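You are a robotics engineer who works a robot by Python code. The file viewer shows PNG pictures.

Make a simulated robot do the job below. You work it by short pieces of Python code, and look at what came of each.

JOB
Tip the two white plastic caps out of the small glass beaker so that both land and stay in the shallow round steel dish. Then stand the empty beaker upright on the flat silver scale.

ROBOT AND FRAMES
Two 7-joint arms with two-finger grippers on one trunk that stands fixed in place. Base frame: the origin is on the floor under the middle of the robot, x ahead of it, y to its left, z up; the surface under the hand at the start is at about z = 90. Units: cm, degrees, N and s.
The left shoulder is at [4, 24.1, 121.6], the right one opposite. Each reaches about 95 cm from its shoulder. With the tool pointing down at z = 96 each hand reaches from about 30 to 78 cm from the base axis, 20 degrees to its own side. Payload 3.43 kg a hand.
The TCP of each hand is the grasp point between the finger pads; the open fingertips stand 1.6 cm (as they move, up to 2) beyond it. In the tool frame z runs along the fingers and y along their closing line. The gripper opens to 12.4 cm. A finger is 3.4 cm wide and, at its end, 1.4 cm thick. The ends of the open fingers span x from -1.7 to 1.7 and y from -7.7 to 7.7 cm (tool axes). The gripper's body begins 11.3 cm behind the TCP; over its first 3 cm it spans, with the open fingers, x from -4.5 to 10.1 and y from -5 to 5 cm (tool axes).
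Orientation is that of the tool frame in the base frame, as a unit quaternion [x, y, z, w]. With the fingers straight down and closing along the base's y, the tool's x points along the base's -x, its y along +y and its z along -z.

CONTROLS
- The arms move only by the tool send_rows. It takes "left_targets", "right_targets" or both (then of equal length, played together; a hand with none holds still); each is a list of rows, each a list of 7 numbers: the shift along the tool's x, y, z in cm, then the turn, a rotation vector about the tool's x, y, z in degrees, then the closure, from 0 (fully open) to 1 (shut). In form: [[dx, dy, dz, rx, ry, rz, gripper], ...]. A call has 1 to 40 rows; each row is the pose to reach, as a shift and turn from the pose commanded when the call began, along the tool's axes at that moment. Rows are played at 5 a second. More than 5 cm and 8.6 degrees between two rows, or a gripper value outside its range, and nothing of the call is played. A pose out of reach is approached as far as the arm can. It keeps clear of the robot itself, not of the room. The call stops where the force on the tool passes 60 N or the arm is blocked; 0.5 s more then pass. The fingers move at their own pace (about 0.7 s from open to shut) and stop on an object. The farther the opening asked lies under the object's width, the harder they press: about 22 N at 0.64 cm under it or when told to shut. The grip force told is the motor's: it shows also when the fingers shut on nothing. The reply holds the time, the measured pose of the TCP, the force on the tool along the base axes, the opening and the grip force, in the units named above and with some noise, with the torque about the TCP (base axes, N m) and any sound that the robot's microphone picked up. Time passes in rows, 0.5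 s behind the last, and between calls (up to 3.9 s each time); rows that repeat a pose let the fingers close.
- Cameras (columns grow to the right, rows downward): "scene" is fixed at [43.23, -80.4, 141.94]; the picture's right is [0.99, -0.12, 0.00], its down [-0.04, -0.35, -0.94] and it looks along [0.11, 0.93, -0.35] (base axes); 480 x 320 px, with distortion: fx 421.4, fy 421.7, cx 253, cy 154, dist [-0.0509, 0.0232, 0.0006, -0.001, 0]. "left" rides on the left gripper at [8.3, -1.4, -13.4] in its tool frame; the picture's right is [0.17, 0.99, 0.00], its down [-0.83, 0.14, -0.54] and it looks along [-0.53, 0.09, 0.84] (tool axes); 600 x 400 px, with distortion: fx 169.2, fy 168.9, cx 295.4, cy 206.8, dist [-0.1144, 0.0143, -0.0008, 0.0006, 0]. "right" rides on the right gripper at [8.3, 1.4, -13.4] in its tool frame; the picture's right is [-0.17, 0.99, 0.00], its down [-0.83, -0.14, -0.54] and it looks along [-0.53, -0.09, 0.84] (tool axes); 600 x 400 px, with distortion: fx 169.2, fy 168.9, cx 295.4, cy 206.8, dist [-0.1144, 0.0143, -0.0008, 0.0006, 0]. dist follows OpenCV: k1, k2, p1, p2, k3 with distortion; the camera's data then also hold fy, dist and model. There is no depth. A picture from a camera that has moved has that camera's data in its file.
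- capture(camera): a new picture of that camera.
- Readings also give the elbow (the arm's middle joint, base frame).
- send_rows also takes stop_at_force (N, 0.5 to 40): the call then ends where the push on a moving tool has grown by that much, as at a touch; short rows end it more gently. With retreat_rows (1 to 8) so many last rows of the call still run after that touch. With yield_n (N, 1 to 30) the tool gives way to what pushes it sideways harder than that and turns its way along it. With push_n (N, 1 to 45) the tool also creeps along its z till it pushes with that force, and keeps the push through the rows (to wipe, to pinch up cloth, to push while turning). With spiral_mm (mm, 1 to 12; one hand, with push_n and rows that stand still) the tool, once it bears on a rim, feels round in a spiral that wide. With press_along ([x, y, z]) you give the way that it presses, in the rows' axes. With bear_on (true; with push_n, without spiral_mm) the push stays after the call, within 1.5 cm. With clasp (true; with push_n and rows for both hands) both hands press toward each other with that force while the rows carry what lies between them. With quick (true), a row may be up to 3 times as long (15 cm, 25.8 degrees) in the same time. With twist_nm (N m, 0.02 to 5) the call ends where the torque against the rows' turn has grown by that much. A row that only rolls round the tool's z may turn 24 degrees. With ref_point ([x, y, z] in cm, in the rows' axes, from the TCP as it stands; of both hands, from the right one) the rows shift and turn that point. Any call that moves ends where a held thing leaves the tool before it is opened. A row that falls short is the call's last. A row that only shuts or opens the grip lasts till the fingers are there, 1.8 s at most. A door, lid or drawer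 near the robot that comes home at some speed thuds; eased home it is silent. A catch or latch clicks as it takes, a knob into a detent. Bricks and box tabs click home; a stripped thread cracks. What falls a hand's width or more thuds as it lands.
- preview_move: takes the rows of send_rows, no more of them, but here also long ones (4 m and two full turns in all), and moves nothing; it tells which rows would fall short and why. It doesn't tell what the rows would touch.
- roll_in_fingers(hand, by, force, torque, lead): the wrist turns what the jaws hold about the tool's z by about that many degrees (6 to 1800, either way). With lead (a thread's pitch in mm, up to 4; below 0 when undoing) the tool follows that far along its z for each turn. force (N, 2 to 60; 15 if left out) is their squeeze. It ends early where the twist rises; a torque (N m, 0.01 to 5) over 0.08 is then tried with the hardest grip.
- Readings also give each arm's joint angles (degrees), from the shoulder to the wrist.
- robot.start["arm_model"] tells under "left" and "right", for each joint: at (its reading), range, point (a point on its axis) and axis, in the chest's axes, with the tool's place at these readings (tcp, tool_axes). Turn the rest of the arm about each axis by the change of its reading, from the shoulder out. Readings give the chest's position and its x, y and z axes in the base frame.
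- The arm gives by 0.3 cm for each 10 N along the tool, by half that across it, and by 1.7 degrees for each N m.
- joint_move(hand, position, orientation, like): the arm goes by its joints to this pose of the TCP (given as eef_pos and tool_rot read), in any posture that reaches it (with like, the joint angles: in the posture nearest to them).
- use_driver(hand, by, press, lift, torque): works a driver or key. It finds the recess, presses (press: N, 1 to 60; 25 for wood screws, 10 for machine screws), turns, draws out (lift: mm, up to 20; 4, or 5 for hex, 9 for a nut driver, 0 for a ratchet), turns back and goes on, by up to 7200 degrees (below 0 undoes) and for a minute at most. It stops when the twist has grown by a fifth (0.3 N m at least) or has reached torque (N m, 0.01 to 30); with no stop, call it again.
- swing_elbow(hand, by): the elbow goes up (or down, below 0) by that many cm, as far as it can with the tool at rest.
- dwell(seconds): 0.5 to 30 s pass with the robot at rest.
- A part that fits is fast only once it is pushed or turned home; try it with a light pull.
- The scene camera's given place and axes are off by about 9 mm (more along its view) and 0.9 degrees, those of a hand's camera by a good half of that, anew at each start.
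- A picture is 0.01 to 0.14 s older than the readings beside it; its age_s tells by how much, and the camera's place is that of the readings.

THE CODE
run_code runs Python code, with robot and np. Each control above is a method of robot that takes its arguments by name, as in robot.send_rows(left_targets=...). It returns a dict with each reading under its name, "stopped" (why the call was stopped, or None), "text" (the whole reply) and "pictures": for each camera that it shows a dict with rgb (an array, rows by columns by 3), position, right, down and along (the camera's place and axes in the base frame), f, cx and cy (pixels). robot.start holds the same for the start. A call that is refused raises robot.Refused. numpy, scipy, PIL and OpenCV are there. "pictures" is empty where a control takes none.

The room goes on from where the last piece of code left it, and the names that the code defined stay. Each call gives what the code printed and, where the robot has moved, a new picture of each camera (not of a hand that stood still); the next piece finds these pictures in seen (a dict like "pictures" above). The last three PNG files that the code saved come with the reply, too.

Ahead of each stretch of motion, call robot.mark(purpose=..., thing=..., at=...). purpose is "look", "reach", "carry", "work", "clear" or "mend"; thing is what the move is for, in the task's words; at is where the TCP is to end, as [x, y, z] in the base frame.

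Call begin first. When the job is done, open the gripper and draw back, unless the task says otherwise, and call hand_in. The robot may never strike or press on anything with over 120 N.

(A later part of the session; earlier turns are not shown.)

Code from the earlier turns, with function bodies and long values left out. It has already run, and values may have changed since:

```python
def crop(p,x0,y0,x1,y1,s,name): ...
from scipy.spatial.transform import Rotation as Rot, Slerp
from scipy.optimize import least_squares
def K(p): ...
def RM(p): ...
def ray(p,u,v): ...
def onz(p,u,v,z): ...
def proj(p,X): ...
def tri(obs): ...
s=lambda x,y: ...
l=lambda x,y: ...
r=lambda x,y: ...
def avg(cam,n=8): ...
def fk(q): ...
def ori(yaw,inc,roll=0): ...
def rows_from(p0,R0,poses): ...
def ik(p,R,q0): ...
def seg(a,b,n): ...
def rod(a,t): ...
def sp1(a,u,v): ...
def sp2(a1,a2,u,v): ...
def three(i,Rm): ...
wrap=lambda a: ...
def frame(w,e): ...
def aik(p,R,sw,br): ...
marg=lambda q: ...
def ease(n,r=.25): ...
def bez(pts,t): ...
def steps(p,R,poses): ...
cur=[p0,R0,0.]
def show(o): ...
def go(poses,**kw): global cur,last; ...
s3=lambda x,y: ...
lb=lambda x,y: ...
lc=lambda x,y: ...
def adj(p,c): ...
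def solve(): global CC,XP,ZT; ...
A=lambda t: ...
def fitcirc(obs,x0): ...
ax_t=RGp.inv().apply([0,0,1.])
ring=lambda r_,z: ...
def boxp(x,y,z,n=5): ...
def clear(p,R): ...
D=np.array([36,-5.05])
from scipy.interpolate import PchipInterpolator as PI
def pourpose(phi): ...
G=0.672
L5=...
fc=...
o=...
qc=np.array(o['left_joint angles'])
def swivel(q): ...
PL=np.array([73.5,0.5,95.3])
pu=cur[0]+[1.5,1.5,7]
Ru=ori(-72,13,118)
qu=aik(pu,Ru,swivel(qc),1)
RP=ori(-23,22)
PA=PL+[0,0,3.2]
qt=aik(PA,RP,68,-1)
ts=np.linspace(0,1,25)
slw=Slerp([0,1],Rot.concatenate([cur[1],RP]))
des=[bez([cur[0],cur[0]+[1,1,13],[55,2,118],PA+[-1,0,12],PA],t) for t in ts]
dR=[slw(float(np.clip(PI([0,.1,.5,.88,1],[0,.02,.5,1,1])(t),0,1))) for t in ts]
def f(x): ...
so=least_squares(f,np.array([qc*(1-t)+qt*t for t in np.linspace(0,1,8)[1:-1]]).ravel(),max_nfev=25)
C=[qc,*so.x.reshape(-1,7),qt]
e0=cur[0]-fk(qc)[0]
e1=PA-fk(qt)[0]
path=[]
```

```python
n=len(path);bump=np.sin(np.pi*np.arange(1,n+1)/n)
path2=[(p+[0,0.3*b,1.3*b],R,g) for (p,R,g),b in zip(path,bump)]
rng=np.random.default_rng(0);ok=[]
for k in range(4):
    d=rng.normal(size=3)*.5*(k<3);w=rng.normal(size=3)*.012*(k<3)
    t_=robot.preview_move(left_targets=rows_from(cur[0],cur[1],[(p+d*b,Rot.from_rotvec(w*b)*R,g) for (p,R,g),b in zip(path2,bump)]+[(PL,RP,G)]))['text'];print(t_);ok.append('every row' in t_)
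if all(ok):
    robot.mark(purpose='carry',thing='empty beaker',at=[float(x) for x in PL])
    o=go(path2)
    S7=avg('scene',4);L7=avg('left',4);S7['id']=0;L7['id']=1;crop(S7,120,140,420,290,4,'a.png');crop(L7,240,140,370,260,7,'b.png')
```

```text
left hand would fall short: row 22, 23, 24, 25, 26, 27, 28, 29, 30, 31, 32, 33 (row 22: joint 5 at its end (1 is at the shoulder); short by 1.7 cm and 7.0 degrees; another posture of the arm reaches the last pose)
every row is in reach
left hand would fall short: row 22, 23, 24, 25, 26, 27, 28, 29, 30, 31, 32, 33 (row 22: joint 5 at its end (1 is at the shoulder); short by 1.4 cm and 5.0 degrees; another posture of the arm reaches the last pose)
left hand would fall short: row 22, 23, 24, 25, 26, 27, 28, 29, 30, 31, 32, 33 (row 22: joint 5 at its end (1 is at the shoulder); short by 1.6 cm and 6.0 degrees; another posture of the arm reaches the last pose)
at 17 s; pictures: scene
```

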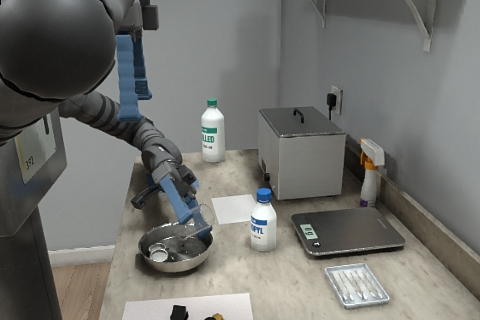

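```python
up_end=(path[6][0]+[0,0,0.3],path[6][1],G)
qu=aik(up_end[0],up_end[1],68,1);print(up_end[0],qu)
for tgt,Rt in ((PA+[-1,.3,3.5],RP),(PA+[-.5,.2,1.5],RP)):
  qj=aik(tgt,Rt,68,-1);print(qj)
  for t in np.linspace(0,1,11):
    p,R,pts=fk(qu*(1-t)+qj*t);c=np.min(list(clear(p,R).values()),0)
    print(p,'tilt %.0f'%np.degrees(np.arccos(min(1,R.apply(ax_t)[2]))),c,pts[3])
```

```text
[ 42.7   -4.37 106.57] [  43.17   48.16  -61.93  131.62 -122.82   19.28 -126.26]
[  62.87   27.15  -70.06   97.61   31.1   -59.83 -107.15]
[ 42.7   -4.37 106.57] tilt 116 [ 8.01 11.49  5.4  17.16] [ 23.19  49.55 103.26]
[ 44.04  -5.36 109.48] tilt 108 [ 9.86 13.02  6.01 15.91] [ 24.44  48.55 103.25]
[ 46.49  -5.69 112.34] tilt 98 [11.56 13.1   6.42 14.45] [ 25.68  47.52 103.32]
[ 49.94  -5.42 114.69] tilt 88 [13.25 13.26  6.52 12.71] [ 26.92  46.45 103.49]
[ 54.12  -4.67 116.14] tilt 76 [14.62 13.49  6.23 10.42] [ 28.13  45.35 103.75]
[ 58.67  -3.61 116.42] tilt 65 [14.8  13.71  5.48  8.38] [ 29.32  44.22 104.09]
[ 63.14  -2.39 115.41] tilt 52 [14.86 13.92  4.99  6.5 ] [ 30.48  43.07 104.52]
[ 67.1   -1.22 113.19] tilt 40 [15.1  14.18  4.59  4.49] [ 31.6   41.88 105.04]
[ 70.15  -0.22 109.97] tilt 27 [15.47 14.56  4.14  3.67] [ 32.68  40.68 105.63]
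[ 72.     0.47 106.11] tilt 13 [15.93 12.12  3.67  3.82] [ 33.71  39.45 106.3 ]
[ 72.49   0.79 102.01] tilt 0 [16.52  8.51  3.03  4.37] [ 34.68  38.2  107.04]
[  61.54   26.51  -70.8    95.36   28.26  -57.11 -107.14]
[ 42.7   -4.37 106.57] tilt 116 [ 8.01 11.49  5.4  17.16] [ 23.19  49.55 103.26]
[ 44.14  -5.37 109.14] tilt 107 [ 9.63 12.85  5.75 15.84] [ 24.42  48.52 103.18]
[ 46.66  -5.75 111.68] tilt 98 [11.06 12.74  5.84 14.35] [ 25.64  47.45 103.18]
[ 50.14  -5.56 113.72] tilt 87 [12.61 12.7   5.67 12.47] [ 26.84  46.35 103.27]
[ 54.33  -4.91 114.91] tilt 76 [13.84 12.73  5.35 10.13] [ 28.03  45.21 103.45]
[ 58.87  -3.92 114.98] tilt 64 [14.17 12.75  4.39  8.17] [ 29.2   44.04 103.71]
[ 63.34  -2.76 113.81] tilt 52 [14.07 12.76  3.7   5.89] [ 30.33  42.85 104.06]
[ 67.32  -1.58 111.48] tilt 39 [14.17 12.82  3.32  4.19] [ 31.43  41.62 104.49]
[ 70.43  -0.54 108.17] tilt 26 [14.4  13.    3.16  3.7 ] [ 32.49  40.38 104.99]
[ 72.37   0.25 104.21] tilt 13 [14.73 10.23  2.94  3.9 ] [ 33.5   39.11 105.57]
[ 72.99   0.69 100.01] tilt 0 [15.17  6.51  2.47  4.43] [ 34.46  37.81 106.23]
at 17 s; pictures: none, as the robot has not moved
```

```python
robot.mark(purpose='carry',thing='empty beaker',at=[float(x) for x in PL])
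sl=Slerp([0,1],Rot.concatenate([cur[1],up_end[1]]))
o=go([(bez([cur[0],cur[0]+[.5,.5,4],up_end[0]],t),sl(min(t,1)),G) for t in ease(6,.3)])
PJ=np.array([72.8,.6,102.5]);qj=aik(PJ,RP,swivel(np.array(o['left_joint angles'])),-1);print(qj)
if not o['stopped']:
    o=robot.joint_move(hand='left',position=[float(x) for x in PJ],orientation=[float(x) for x in RP.as_quat()],like=[float(x) for x in qj]);show(o)
    cur=[PJ,RP,G]
    print(np.array(o['left_eef_pos'])-cur[0],np.degrees((Rot.from_quat(o['left_tool_rot'])*cur[1].inv()).as_rotvec()))
    S7=avg('scene',4);L7=avg('left',4);S7['id']=0;L7['id']=1;crop(S7,120,140,420,290,4,'a.png');crop(L7,240,140,370,260,7,'b.png')
```

```text
stopped None
time: 19.1
left_eef_pos: [42.68, -4.45, 106.69]
left_tool_rot: [0.089, 0.73, -0.619, 0.276]
left_wrist_force: [-0.6, -0.6, 0.2]
left_wrist_torque: [-0.03, 0.03, 0.0]
left_gripper_width: 4.71
left_grip_force: 21.2
left_joint angles: [49.2, 50.0, -68.8, 131.7, -130.2, 14.7, -114.5]
left_elbow: [24.2, 50.49, 105.52]
left joints allow a turn about the tool's z of: [90.0, -340.0]
err [-0.02 -0.08  0.12] [-0.09 -0.23  0.02]
[  67.3    27.78  -75.17   97.04   31.48  -58.72 -103.08]
Traceback (most recent call last):
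  File "code18", line 7, in <module>
    o=robot.joint_move(hand='left',position=[float(x) for x in PJ],orientation=[float(x) for x in RP.as_quat()],like=[float(x) for x in qj]);show(o)
Refused: it found no way there; nothing moved
at 19 s; pictures: scene, left
```

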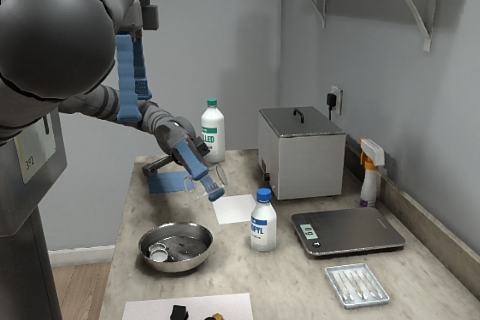

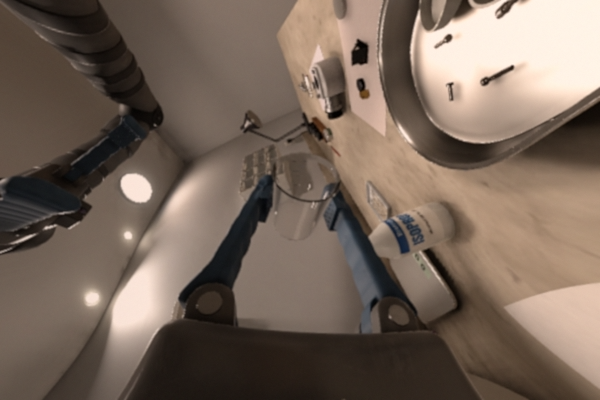

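```python
qc=np.array(last['left_joint angles']);print(cur[0],swivel(qc))
def jpath(qj,n=28):
    e0=cur[0]-fk(qc)[0];qa=aik(PA,RP,swivel(qj),-1);e1=PA-fk(qa)[0];out=[]
    for t in ease(n,.15):
        q=bez([qc,qc*.6+qj*.4,qc*.2+qj*.8,qj,qa],t);p,R,_=fk(q);out.append((p+e0*(1-t)+e1*t,R,G))
    out[-1]=(PA,RP,G);return out
for sw in (68,74,80):
    pj=jpath(aik([71.5,1,106],RP,sw,-1),30);res=[]
    for k in range(6):
        d=rng.normal(size=3)*.6*(k>0);w=rng.normal(size=3)*.015*(k>0);bump=np.sin(np.pi*np.arange(1,31)/30)
        res.append('every row' in robot.preview_move(left_targets=rows_from(cur[0],cur[1],[(p+d*b,Rot.from_rotvec(w*b)*R,g) for (p,R,g),b in zip(pj,bump)]+[(PL,RP,G)]))['text'])
    print(sw,res,steps(cur[0],cur[1],pj),max(p[2] for p,_,_ in pj),np.min([np.min(list(clear(p,R).values()),0) for p,R,_ in pj],0))
```

```text
[ 42.7   -4.37 106.57] 72.93489288568877
68 [True, False, False, False, True, True] (np.float64(2.81711815042201), np.float64(9.000290102870904)) 119.42775269989534 [8.24 5.   2.47 3.68]
74 [True, True, False, True, False, True] (np.float64(2.6899106088725366), np.float64(9.014305850548416)) 118.45275838527988 [8.22 5.   2.47 3.9 ]
80 [False, False, False, False, True, True] (np.float64(2.574639492069897), np.float64(9.049434187745)) 117.4726443145115 [8.2  5.   2.47 4.16]
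at 19 s; pictures: scene
```

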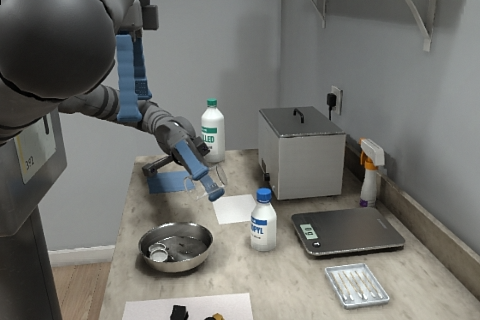

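```python
robot.mark(purpose='carry',thing='empty beaker',at=[float(x) for x in PL])
cands=[]
for tg in ([71.8,1,105.5],[70.5,1,108]):
    cands.append((np.array(tg),RP,aik(tg,RP,72,-1)))
qe=aik([72.3,.8,104],RP,72,-1)
for t in (.8,.7,.6,.5,.4):
    q=qc*(1-t)+qe*t;p,R,_=fk(q);cands.append((p,R,q))
for p,R,q in cands:
    cl=np.min([np.min(list(clear(*fk(qc*(1-t)+q*t)[:2]).values()),0) for t in np.linspace(0,1,15)],0)
    try:
        o=robot.joint_move(hand='left',position=[float(x) for x in p],orientation=[float(x) for x in R.as_quat()],like=[float(x) for x in q])
    except robot.Refused as e:
        print(p,cl,e);continue
    print(p,q,cl);show(o);cur=[p,R,G];last=o
    print(np.array(o['left_eef_pos'])-cur[0],np.degrees((Rot.from_quat(o['left_tool_rot'])*cur[1].inv()).as_rotvec()))
    break
```

```text
[ 71.8   1.  105.5] [ 8.13 11.59  5.22  4.01] it found no way there; nothing moved
[ 70.5   1.  108. ] [ 8.13 11.59  5.36  5.28] it found no way there; nothing moved
[ 70.    -0.24 111.8 ] [ 8.13 11.59  5.36  3.98] it found no way there; nothing moved
[ 66.87  -1.32 114.84] [ 8.13 11.59  5.36  5.23] it found no way there; nothing moved
[ 62.8   -2.59 116.81] [ 8.13 11.59  5.36  7.17] it found no way there; nothing moved
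[ 58.22  -3.86 117.49] [  58.38   39.15  -71.18  115.32  -48.24  -23.13 -109.21] [ 8.13 11.59  5.36  8.76]
stopped None
time: 21.7
left_eef_pos: [58.3, -3.84, 117.54]
left_tool_rot: [0.359, -0.466, 0.809, 0.001]
left_wrist_force: [0.4, 0.7, 0.2]
left_wrist_torque: [-0.01, 0.0, -0.04]
left_gripper_width: 4.71
left_grip_force: 20.8
left_joint angles: [93.4, 37.9, -113.8, 115.2, -48.3, -53.7, -72.0]
left_elbow: [34.62, 44.42, 121.72]
[0.08 0.02 0.05] [-0.06 -0.1   0.18]
at 22 s; pictures: scene, left
```

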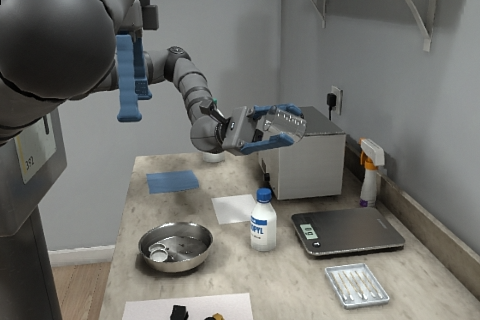

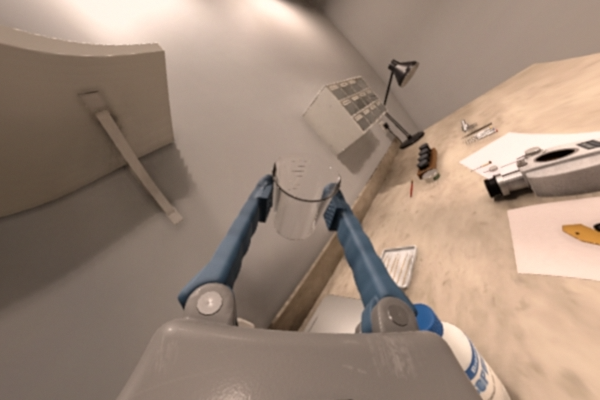

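```python
wz=np.array([0,0,-24.5]);w0=cur[0]+cur[1].apply(wz);w1=PA+RP.apply(wz);print(w0,w1)
sl=Slerp([0,1],Rot.concatenate([cur[1],RP]));path=[]
for t in ease(18,.22):
    R=sl(float(np.clip(PI([0,.6,.88,1.01],[0,.77,1,1])(t),0,1)));w=bez([w0,(w0+w1)/2+[0,0,3],w1+[0,0,5],w1],t);path.append((w-R.apply(wz),R,G))
for p,R,_ in path: print(p,np.min(list(clear(p,R).values()),0))
print(steps(cur[0],cur[1],path))
t_=robot.preview_move(left_targets=rows_from(cur[0],cur[1],path+[(PL,RP,G)]))['text'];print(t_)
cl=np.min([np.min(list(clear(p,R).values()),0) for p,R,_ in path],0)
if 'every row' in t_ and cl.min()>2.3:
    o=go(path)
    S7=avg('scene',4);L7=avg('left',4);S7['id']=0;L7['id']=1;crop(S7,120,140,420,290,4,'a.png');crop(L7,240,140,370,260,7,'b.png')
```

```text
[ 44.07  14.68 109.99] [ 52.59   9.38 107.68]
[ 58.59  -3.79 117.41] [15.54 14.74  6.3   8.62]
[ 59.65  -3.59 117.13] [15.61 14.86  6.14  8.23]
[ 61.32  -3.26 116.6 ] [15.71 15.06  5.91  7.65]
[ 63.46  -2.8  115.71] [15.89 15.27  5.62  6.99]
[ 65.6   -2.29 114.54] [16.07 15.51  5.34  5.99]
[ 67.43  -1.83 113.24] [16.27 15.68  5.08  5.11]
[ 68.98  -1.4  111.83] [16.41 15.82  4.86  4.45]
[ 70.26  -1.02 110.35] [16.52 15.88  4.59  4.06]
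[ 71.29  -0.69 108.82] [16.57 14.64  4.33  3.95]
[ 72.09  -0.39 107.24] [16.54 13.16  4.05  4.05]
[ 72.67  -0.09 105.55] [16.45 11.6   3.68  4.18]
[ 73.01   0.26 103.61] [16.23  9.83  3.3   4.27]
[ 73.16   0.54 101.77] [15.92  8.15  2.92  4.37]
[ 73.27   0.64 100.36] [15.51  6.85  2.62  4.48]
[73.42  0.55 99.6 ] [15.03  6.1   2.52  4.58]
[73.48  0.51 99.01] [14.64  5.51  2.48  4.6 ]
[73.5   0.5  98.63] [14.38  5.13  2.47  4.6 ]
[73.5  0.5 98.5] [14.29  5.    2.47  4.6 ]
(np.float64(2.482301847078618), np.float64(7.15950896102813))
every row is in reach
stopped None
time: 25.6
left_eef_pos: [73.39, 0.39, 98.44]
left_tool_rot: [0.813, -0.164, 0.548, 0.108]
left_wrist_force: [0.0, -0.3, -0.3]
left_wrist_torque: [-0.02, -0.01, -0.03]
left_gripper_width: 4.71
left_grip_force: 21.0
left_joint angles: [89.3, 24.9, -111.3, 93.3, 20.8, -49.6, -68.9]
left_elbow: [38.46, 36.99, 119.88]
left joints allow a turn about the tool's z of: [140.0, -270.0]
err [-0.11 -0.11 -0.06] [ 0.25 -0.01  0.35]
at 26 s; pictures: scene, left, a.png, b.png
```

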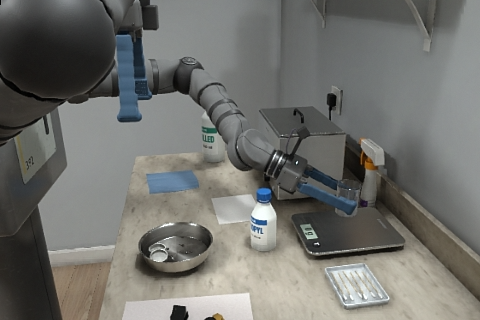

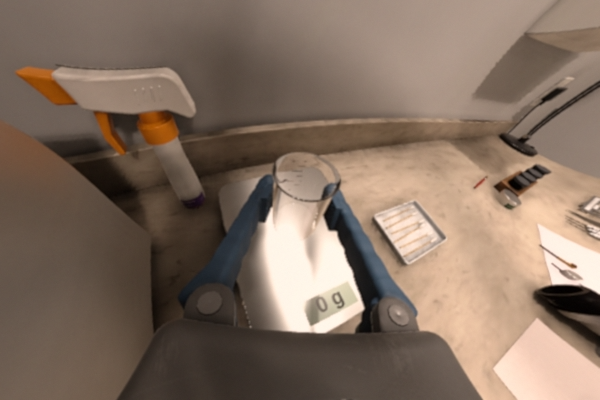

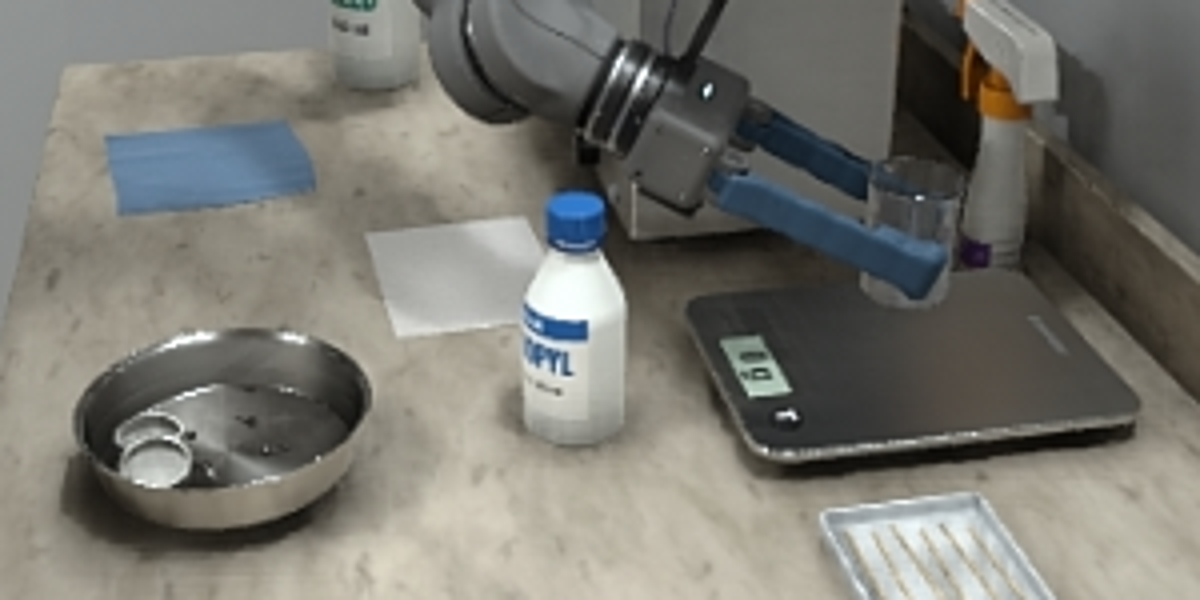

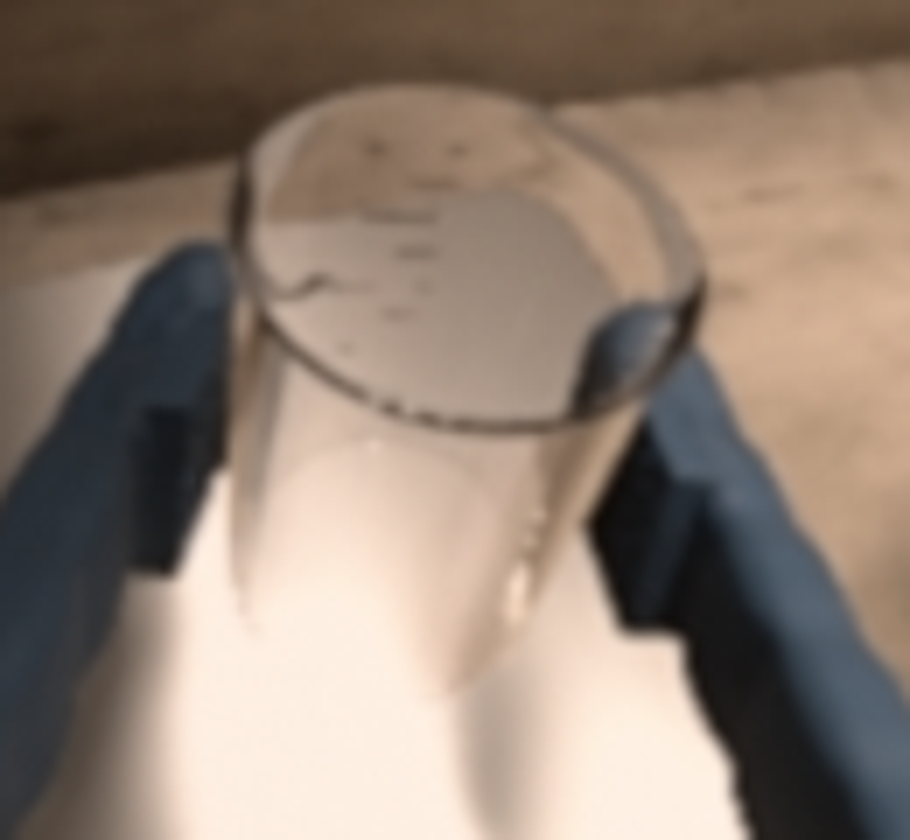

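```python
zs=[98,97.5,97,96.5,96.1,95.85]+list(np.arange(95.7,94.3,-.12))
o=go([(np.array([73.5,.5,z]),RP,G) for z in zs],stop_at_force=2.5)
```

```text
stopped stopped in row 14 (left hand): the force on the tool changed by as much as was asked; the commanded pose now lies on the row's line, as far along as the tool got
time: 28.8
left_eef_pos: [73.57, 0.53, 95.27]
left_tool_rot: [0.813, -0.164, 0.549, 0.107]
left_wrist_force: [-0.2, -0.3, 0.3]
left_wrist_torque: [0.0, 0.01, -0.01]
left_gripper_width: 4.71
left_grip_force: 21.0
left_joint angles: [85.2, 24.2, -110.9, 90.8, 16.0, -48.9, -67.4]
left_elbow: [38.56, 36.67, 117.41]
left joints allow a turn about the tool's z of: [150.0, -260.0]
stopped in row 14 (left hand): the force on the tool changed by as much as was asked; the commanded pose now lies on the row's line, as far along as the tool got
err [0. 0. 0.] [0. 0. 0.]
at 29 s; pictures: scene, left
```

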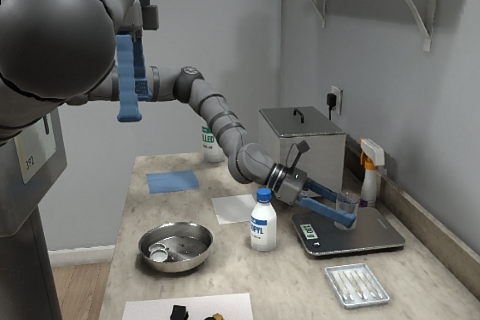

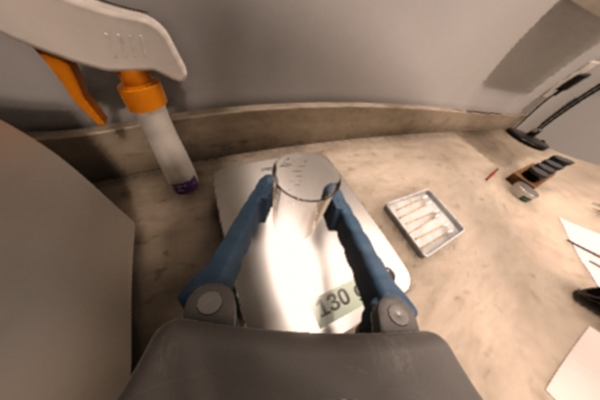

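```python
hp=np.array([np.cos(np.radians(-23)),np.sin(np.radians(-23)),0]);pe=cur[0]-11*hp+[0,0,15]
path=[(cur[0],cur[1],.57),(cur[0],cur[1],.42),(cur[0],cur[1],.3)]+[(bez([cur[0],cur[0]-6*hp+[0,0,4],pe],t),cur[1],float(np.interp(t,[0,.5,1],[.3,.25,0]))) for t in ease(11,.3)]
t_=robot.preview_move(left_targets=rows_from(cur[0],cur[1],path))['text'];print(t_,np.min([np.min(list(clear(p,R).values()),0) for p,R,_ in path],0))
if 'every row' in t_:
    robot.mark(purpose='clear',thing='empty beaker',at=[float(x) for x in pe])
    o=go(path)
    S8=avg('scene',6);L8=avg('left',4);crop(S8,120,160,420,310,4,'a.png');crop(L8,200,160,400,330,5,'b.png');crop(S8,130,210,220,280,10,'c.png')
```

```text
every row is in reach [12.18  1.75  2.36  4.12]
stopped None
time: 33.5
left_eef_pos: [63.43, 4.82, 110.41]
left_tool_rot: [0.812, -0.164, 0.55, 0.109]
left_wrist_force: [0.1, 0.3, -0.2]
left_wrist_torque: [0.01, 0.01, 0.02]
left_gripper_width: 12.29
left_grip_force: 0.1
left_joint angles: [103.3, 39.0, -109.1, 121.0, 37.7, -63.9, -70.5]
left_elbow: [33.56, 45.0, 127.48]
left joints allow a turn about the tool's z of: [140.0, -320.0]
err [-0.01 -0.01  0.14] [-0.22 -0.12 -0.13]
at 33 s; pictures: scene, left, a.png, b.png, c.png
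```

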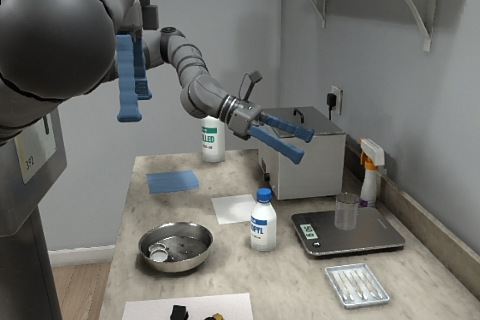

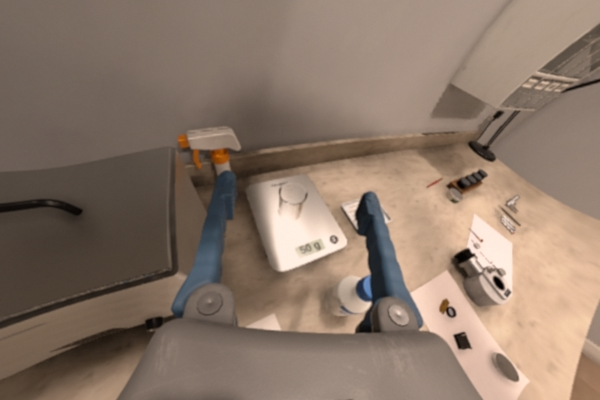

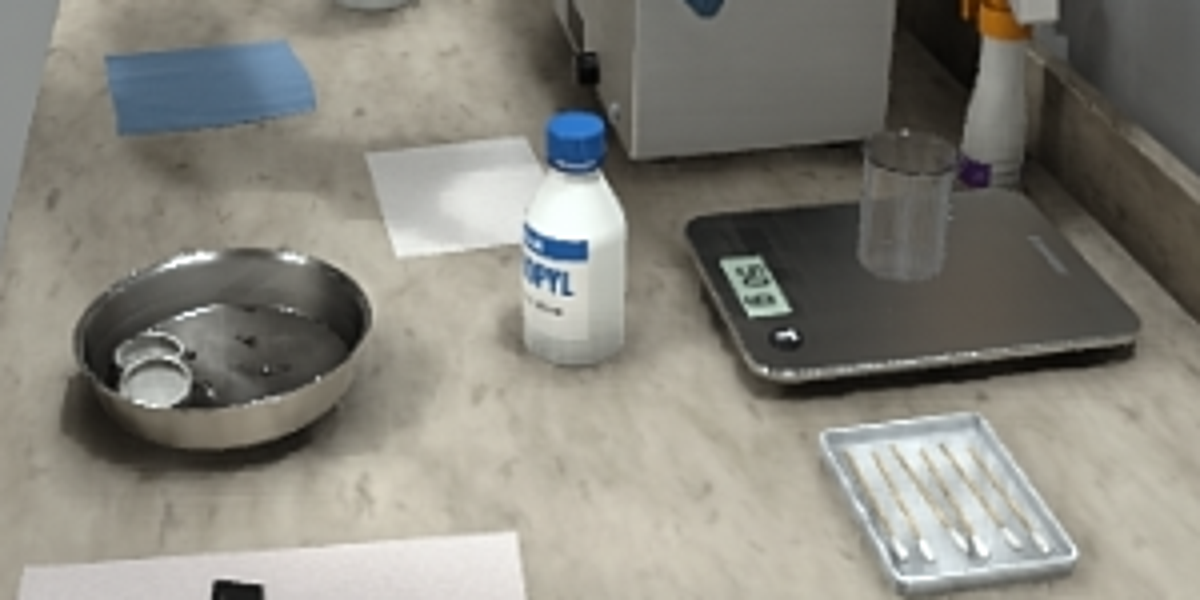

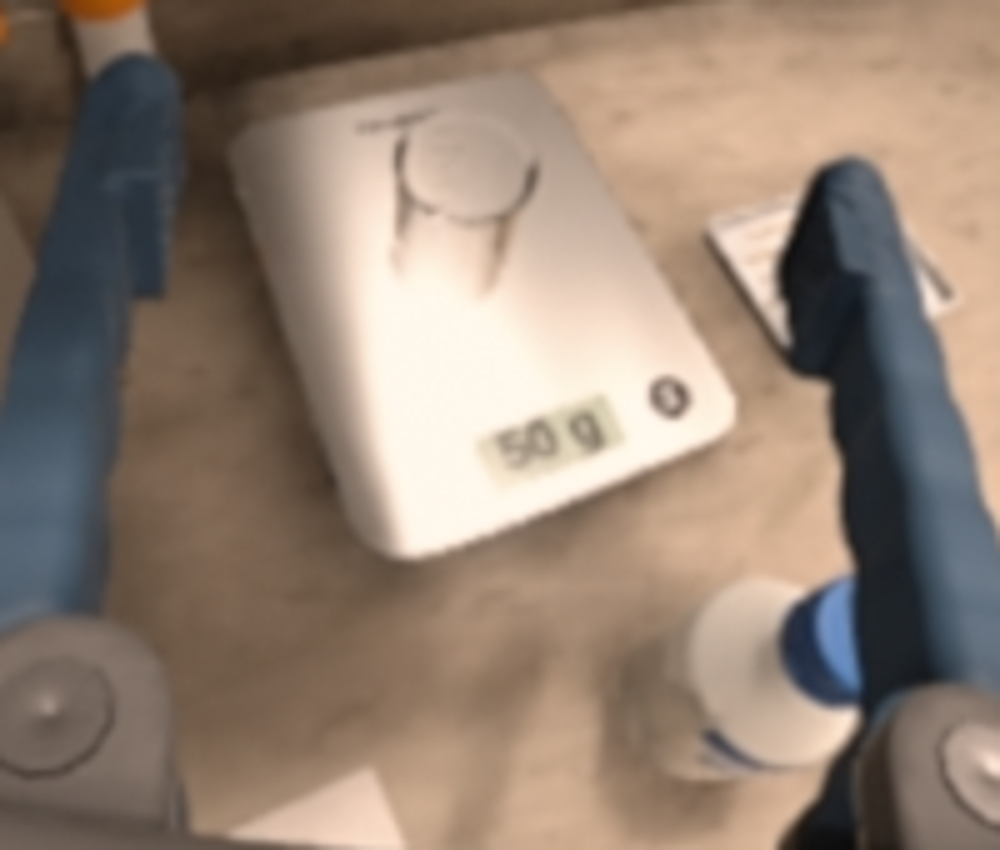

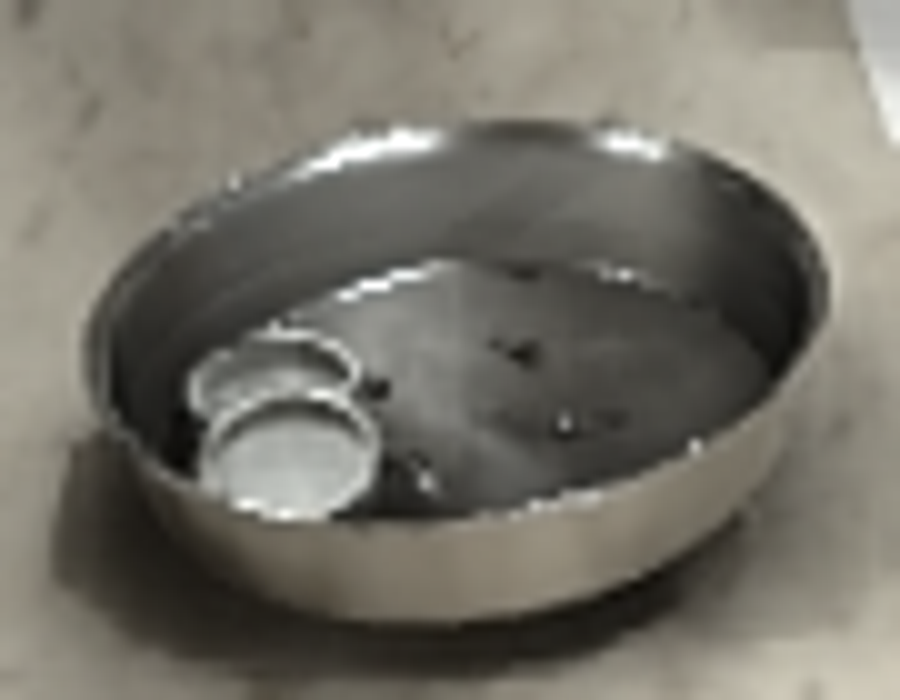

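Request:
hand_in()

```text
Handed in.
```

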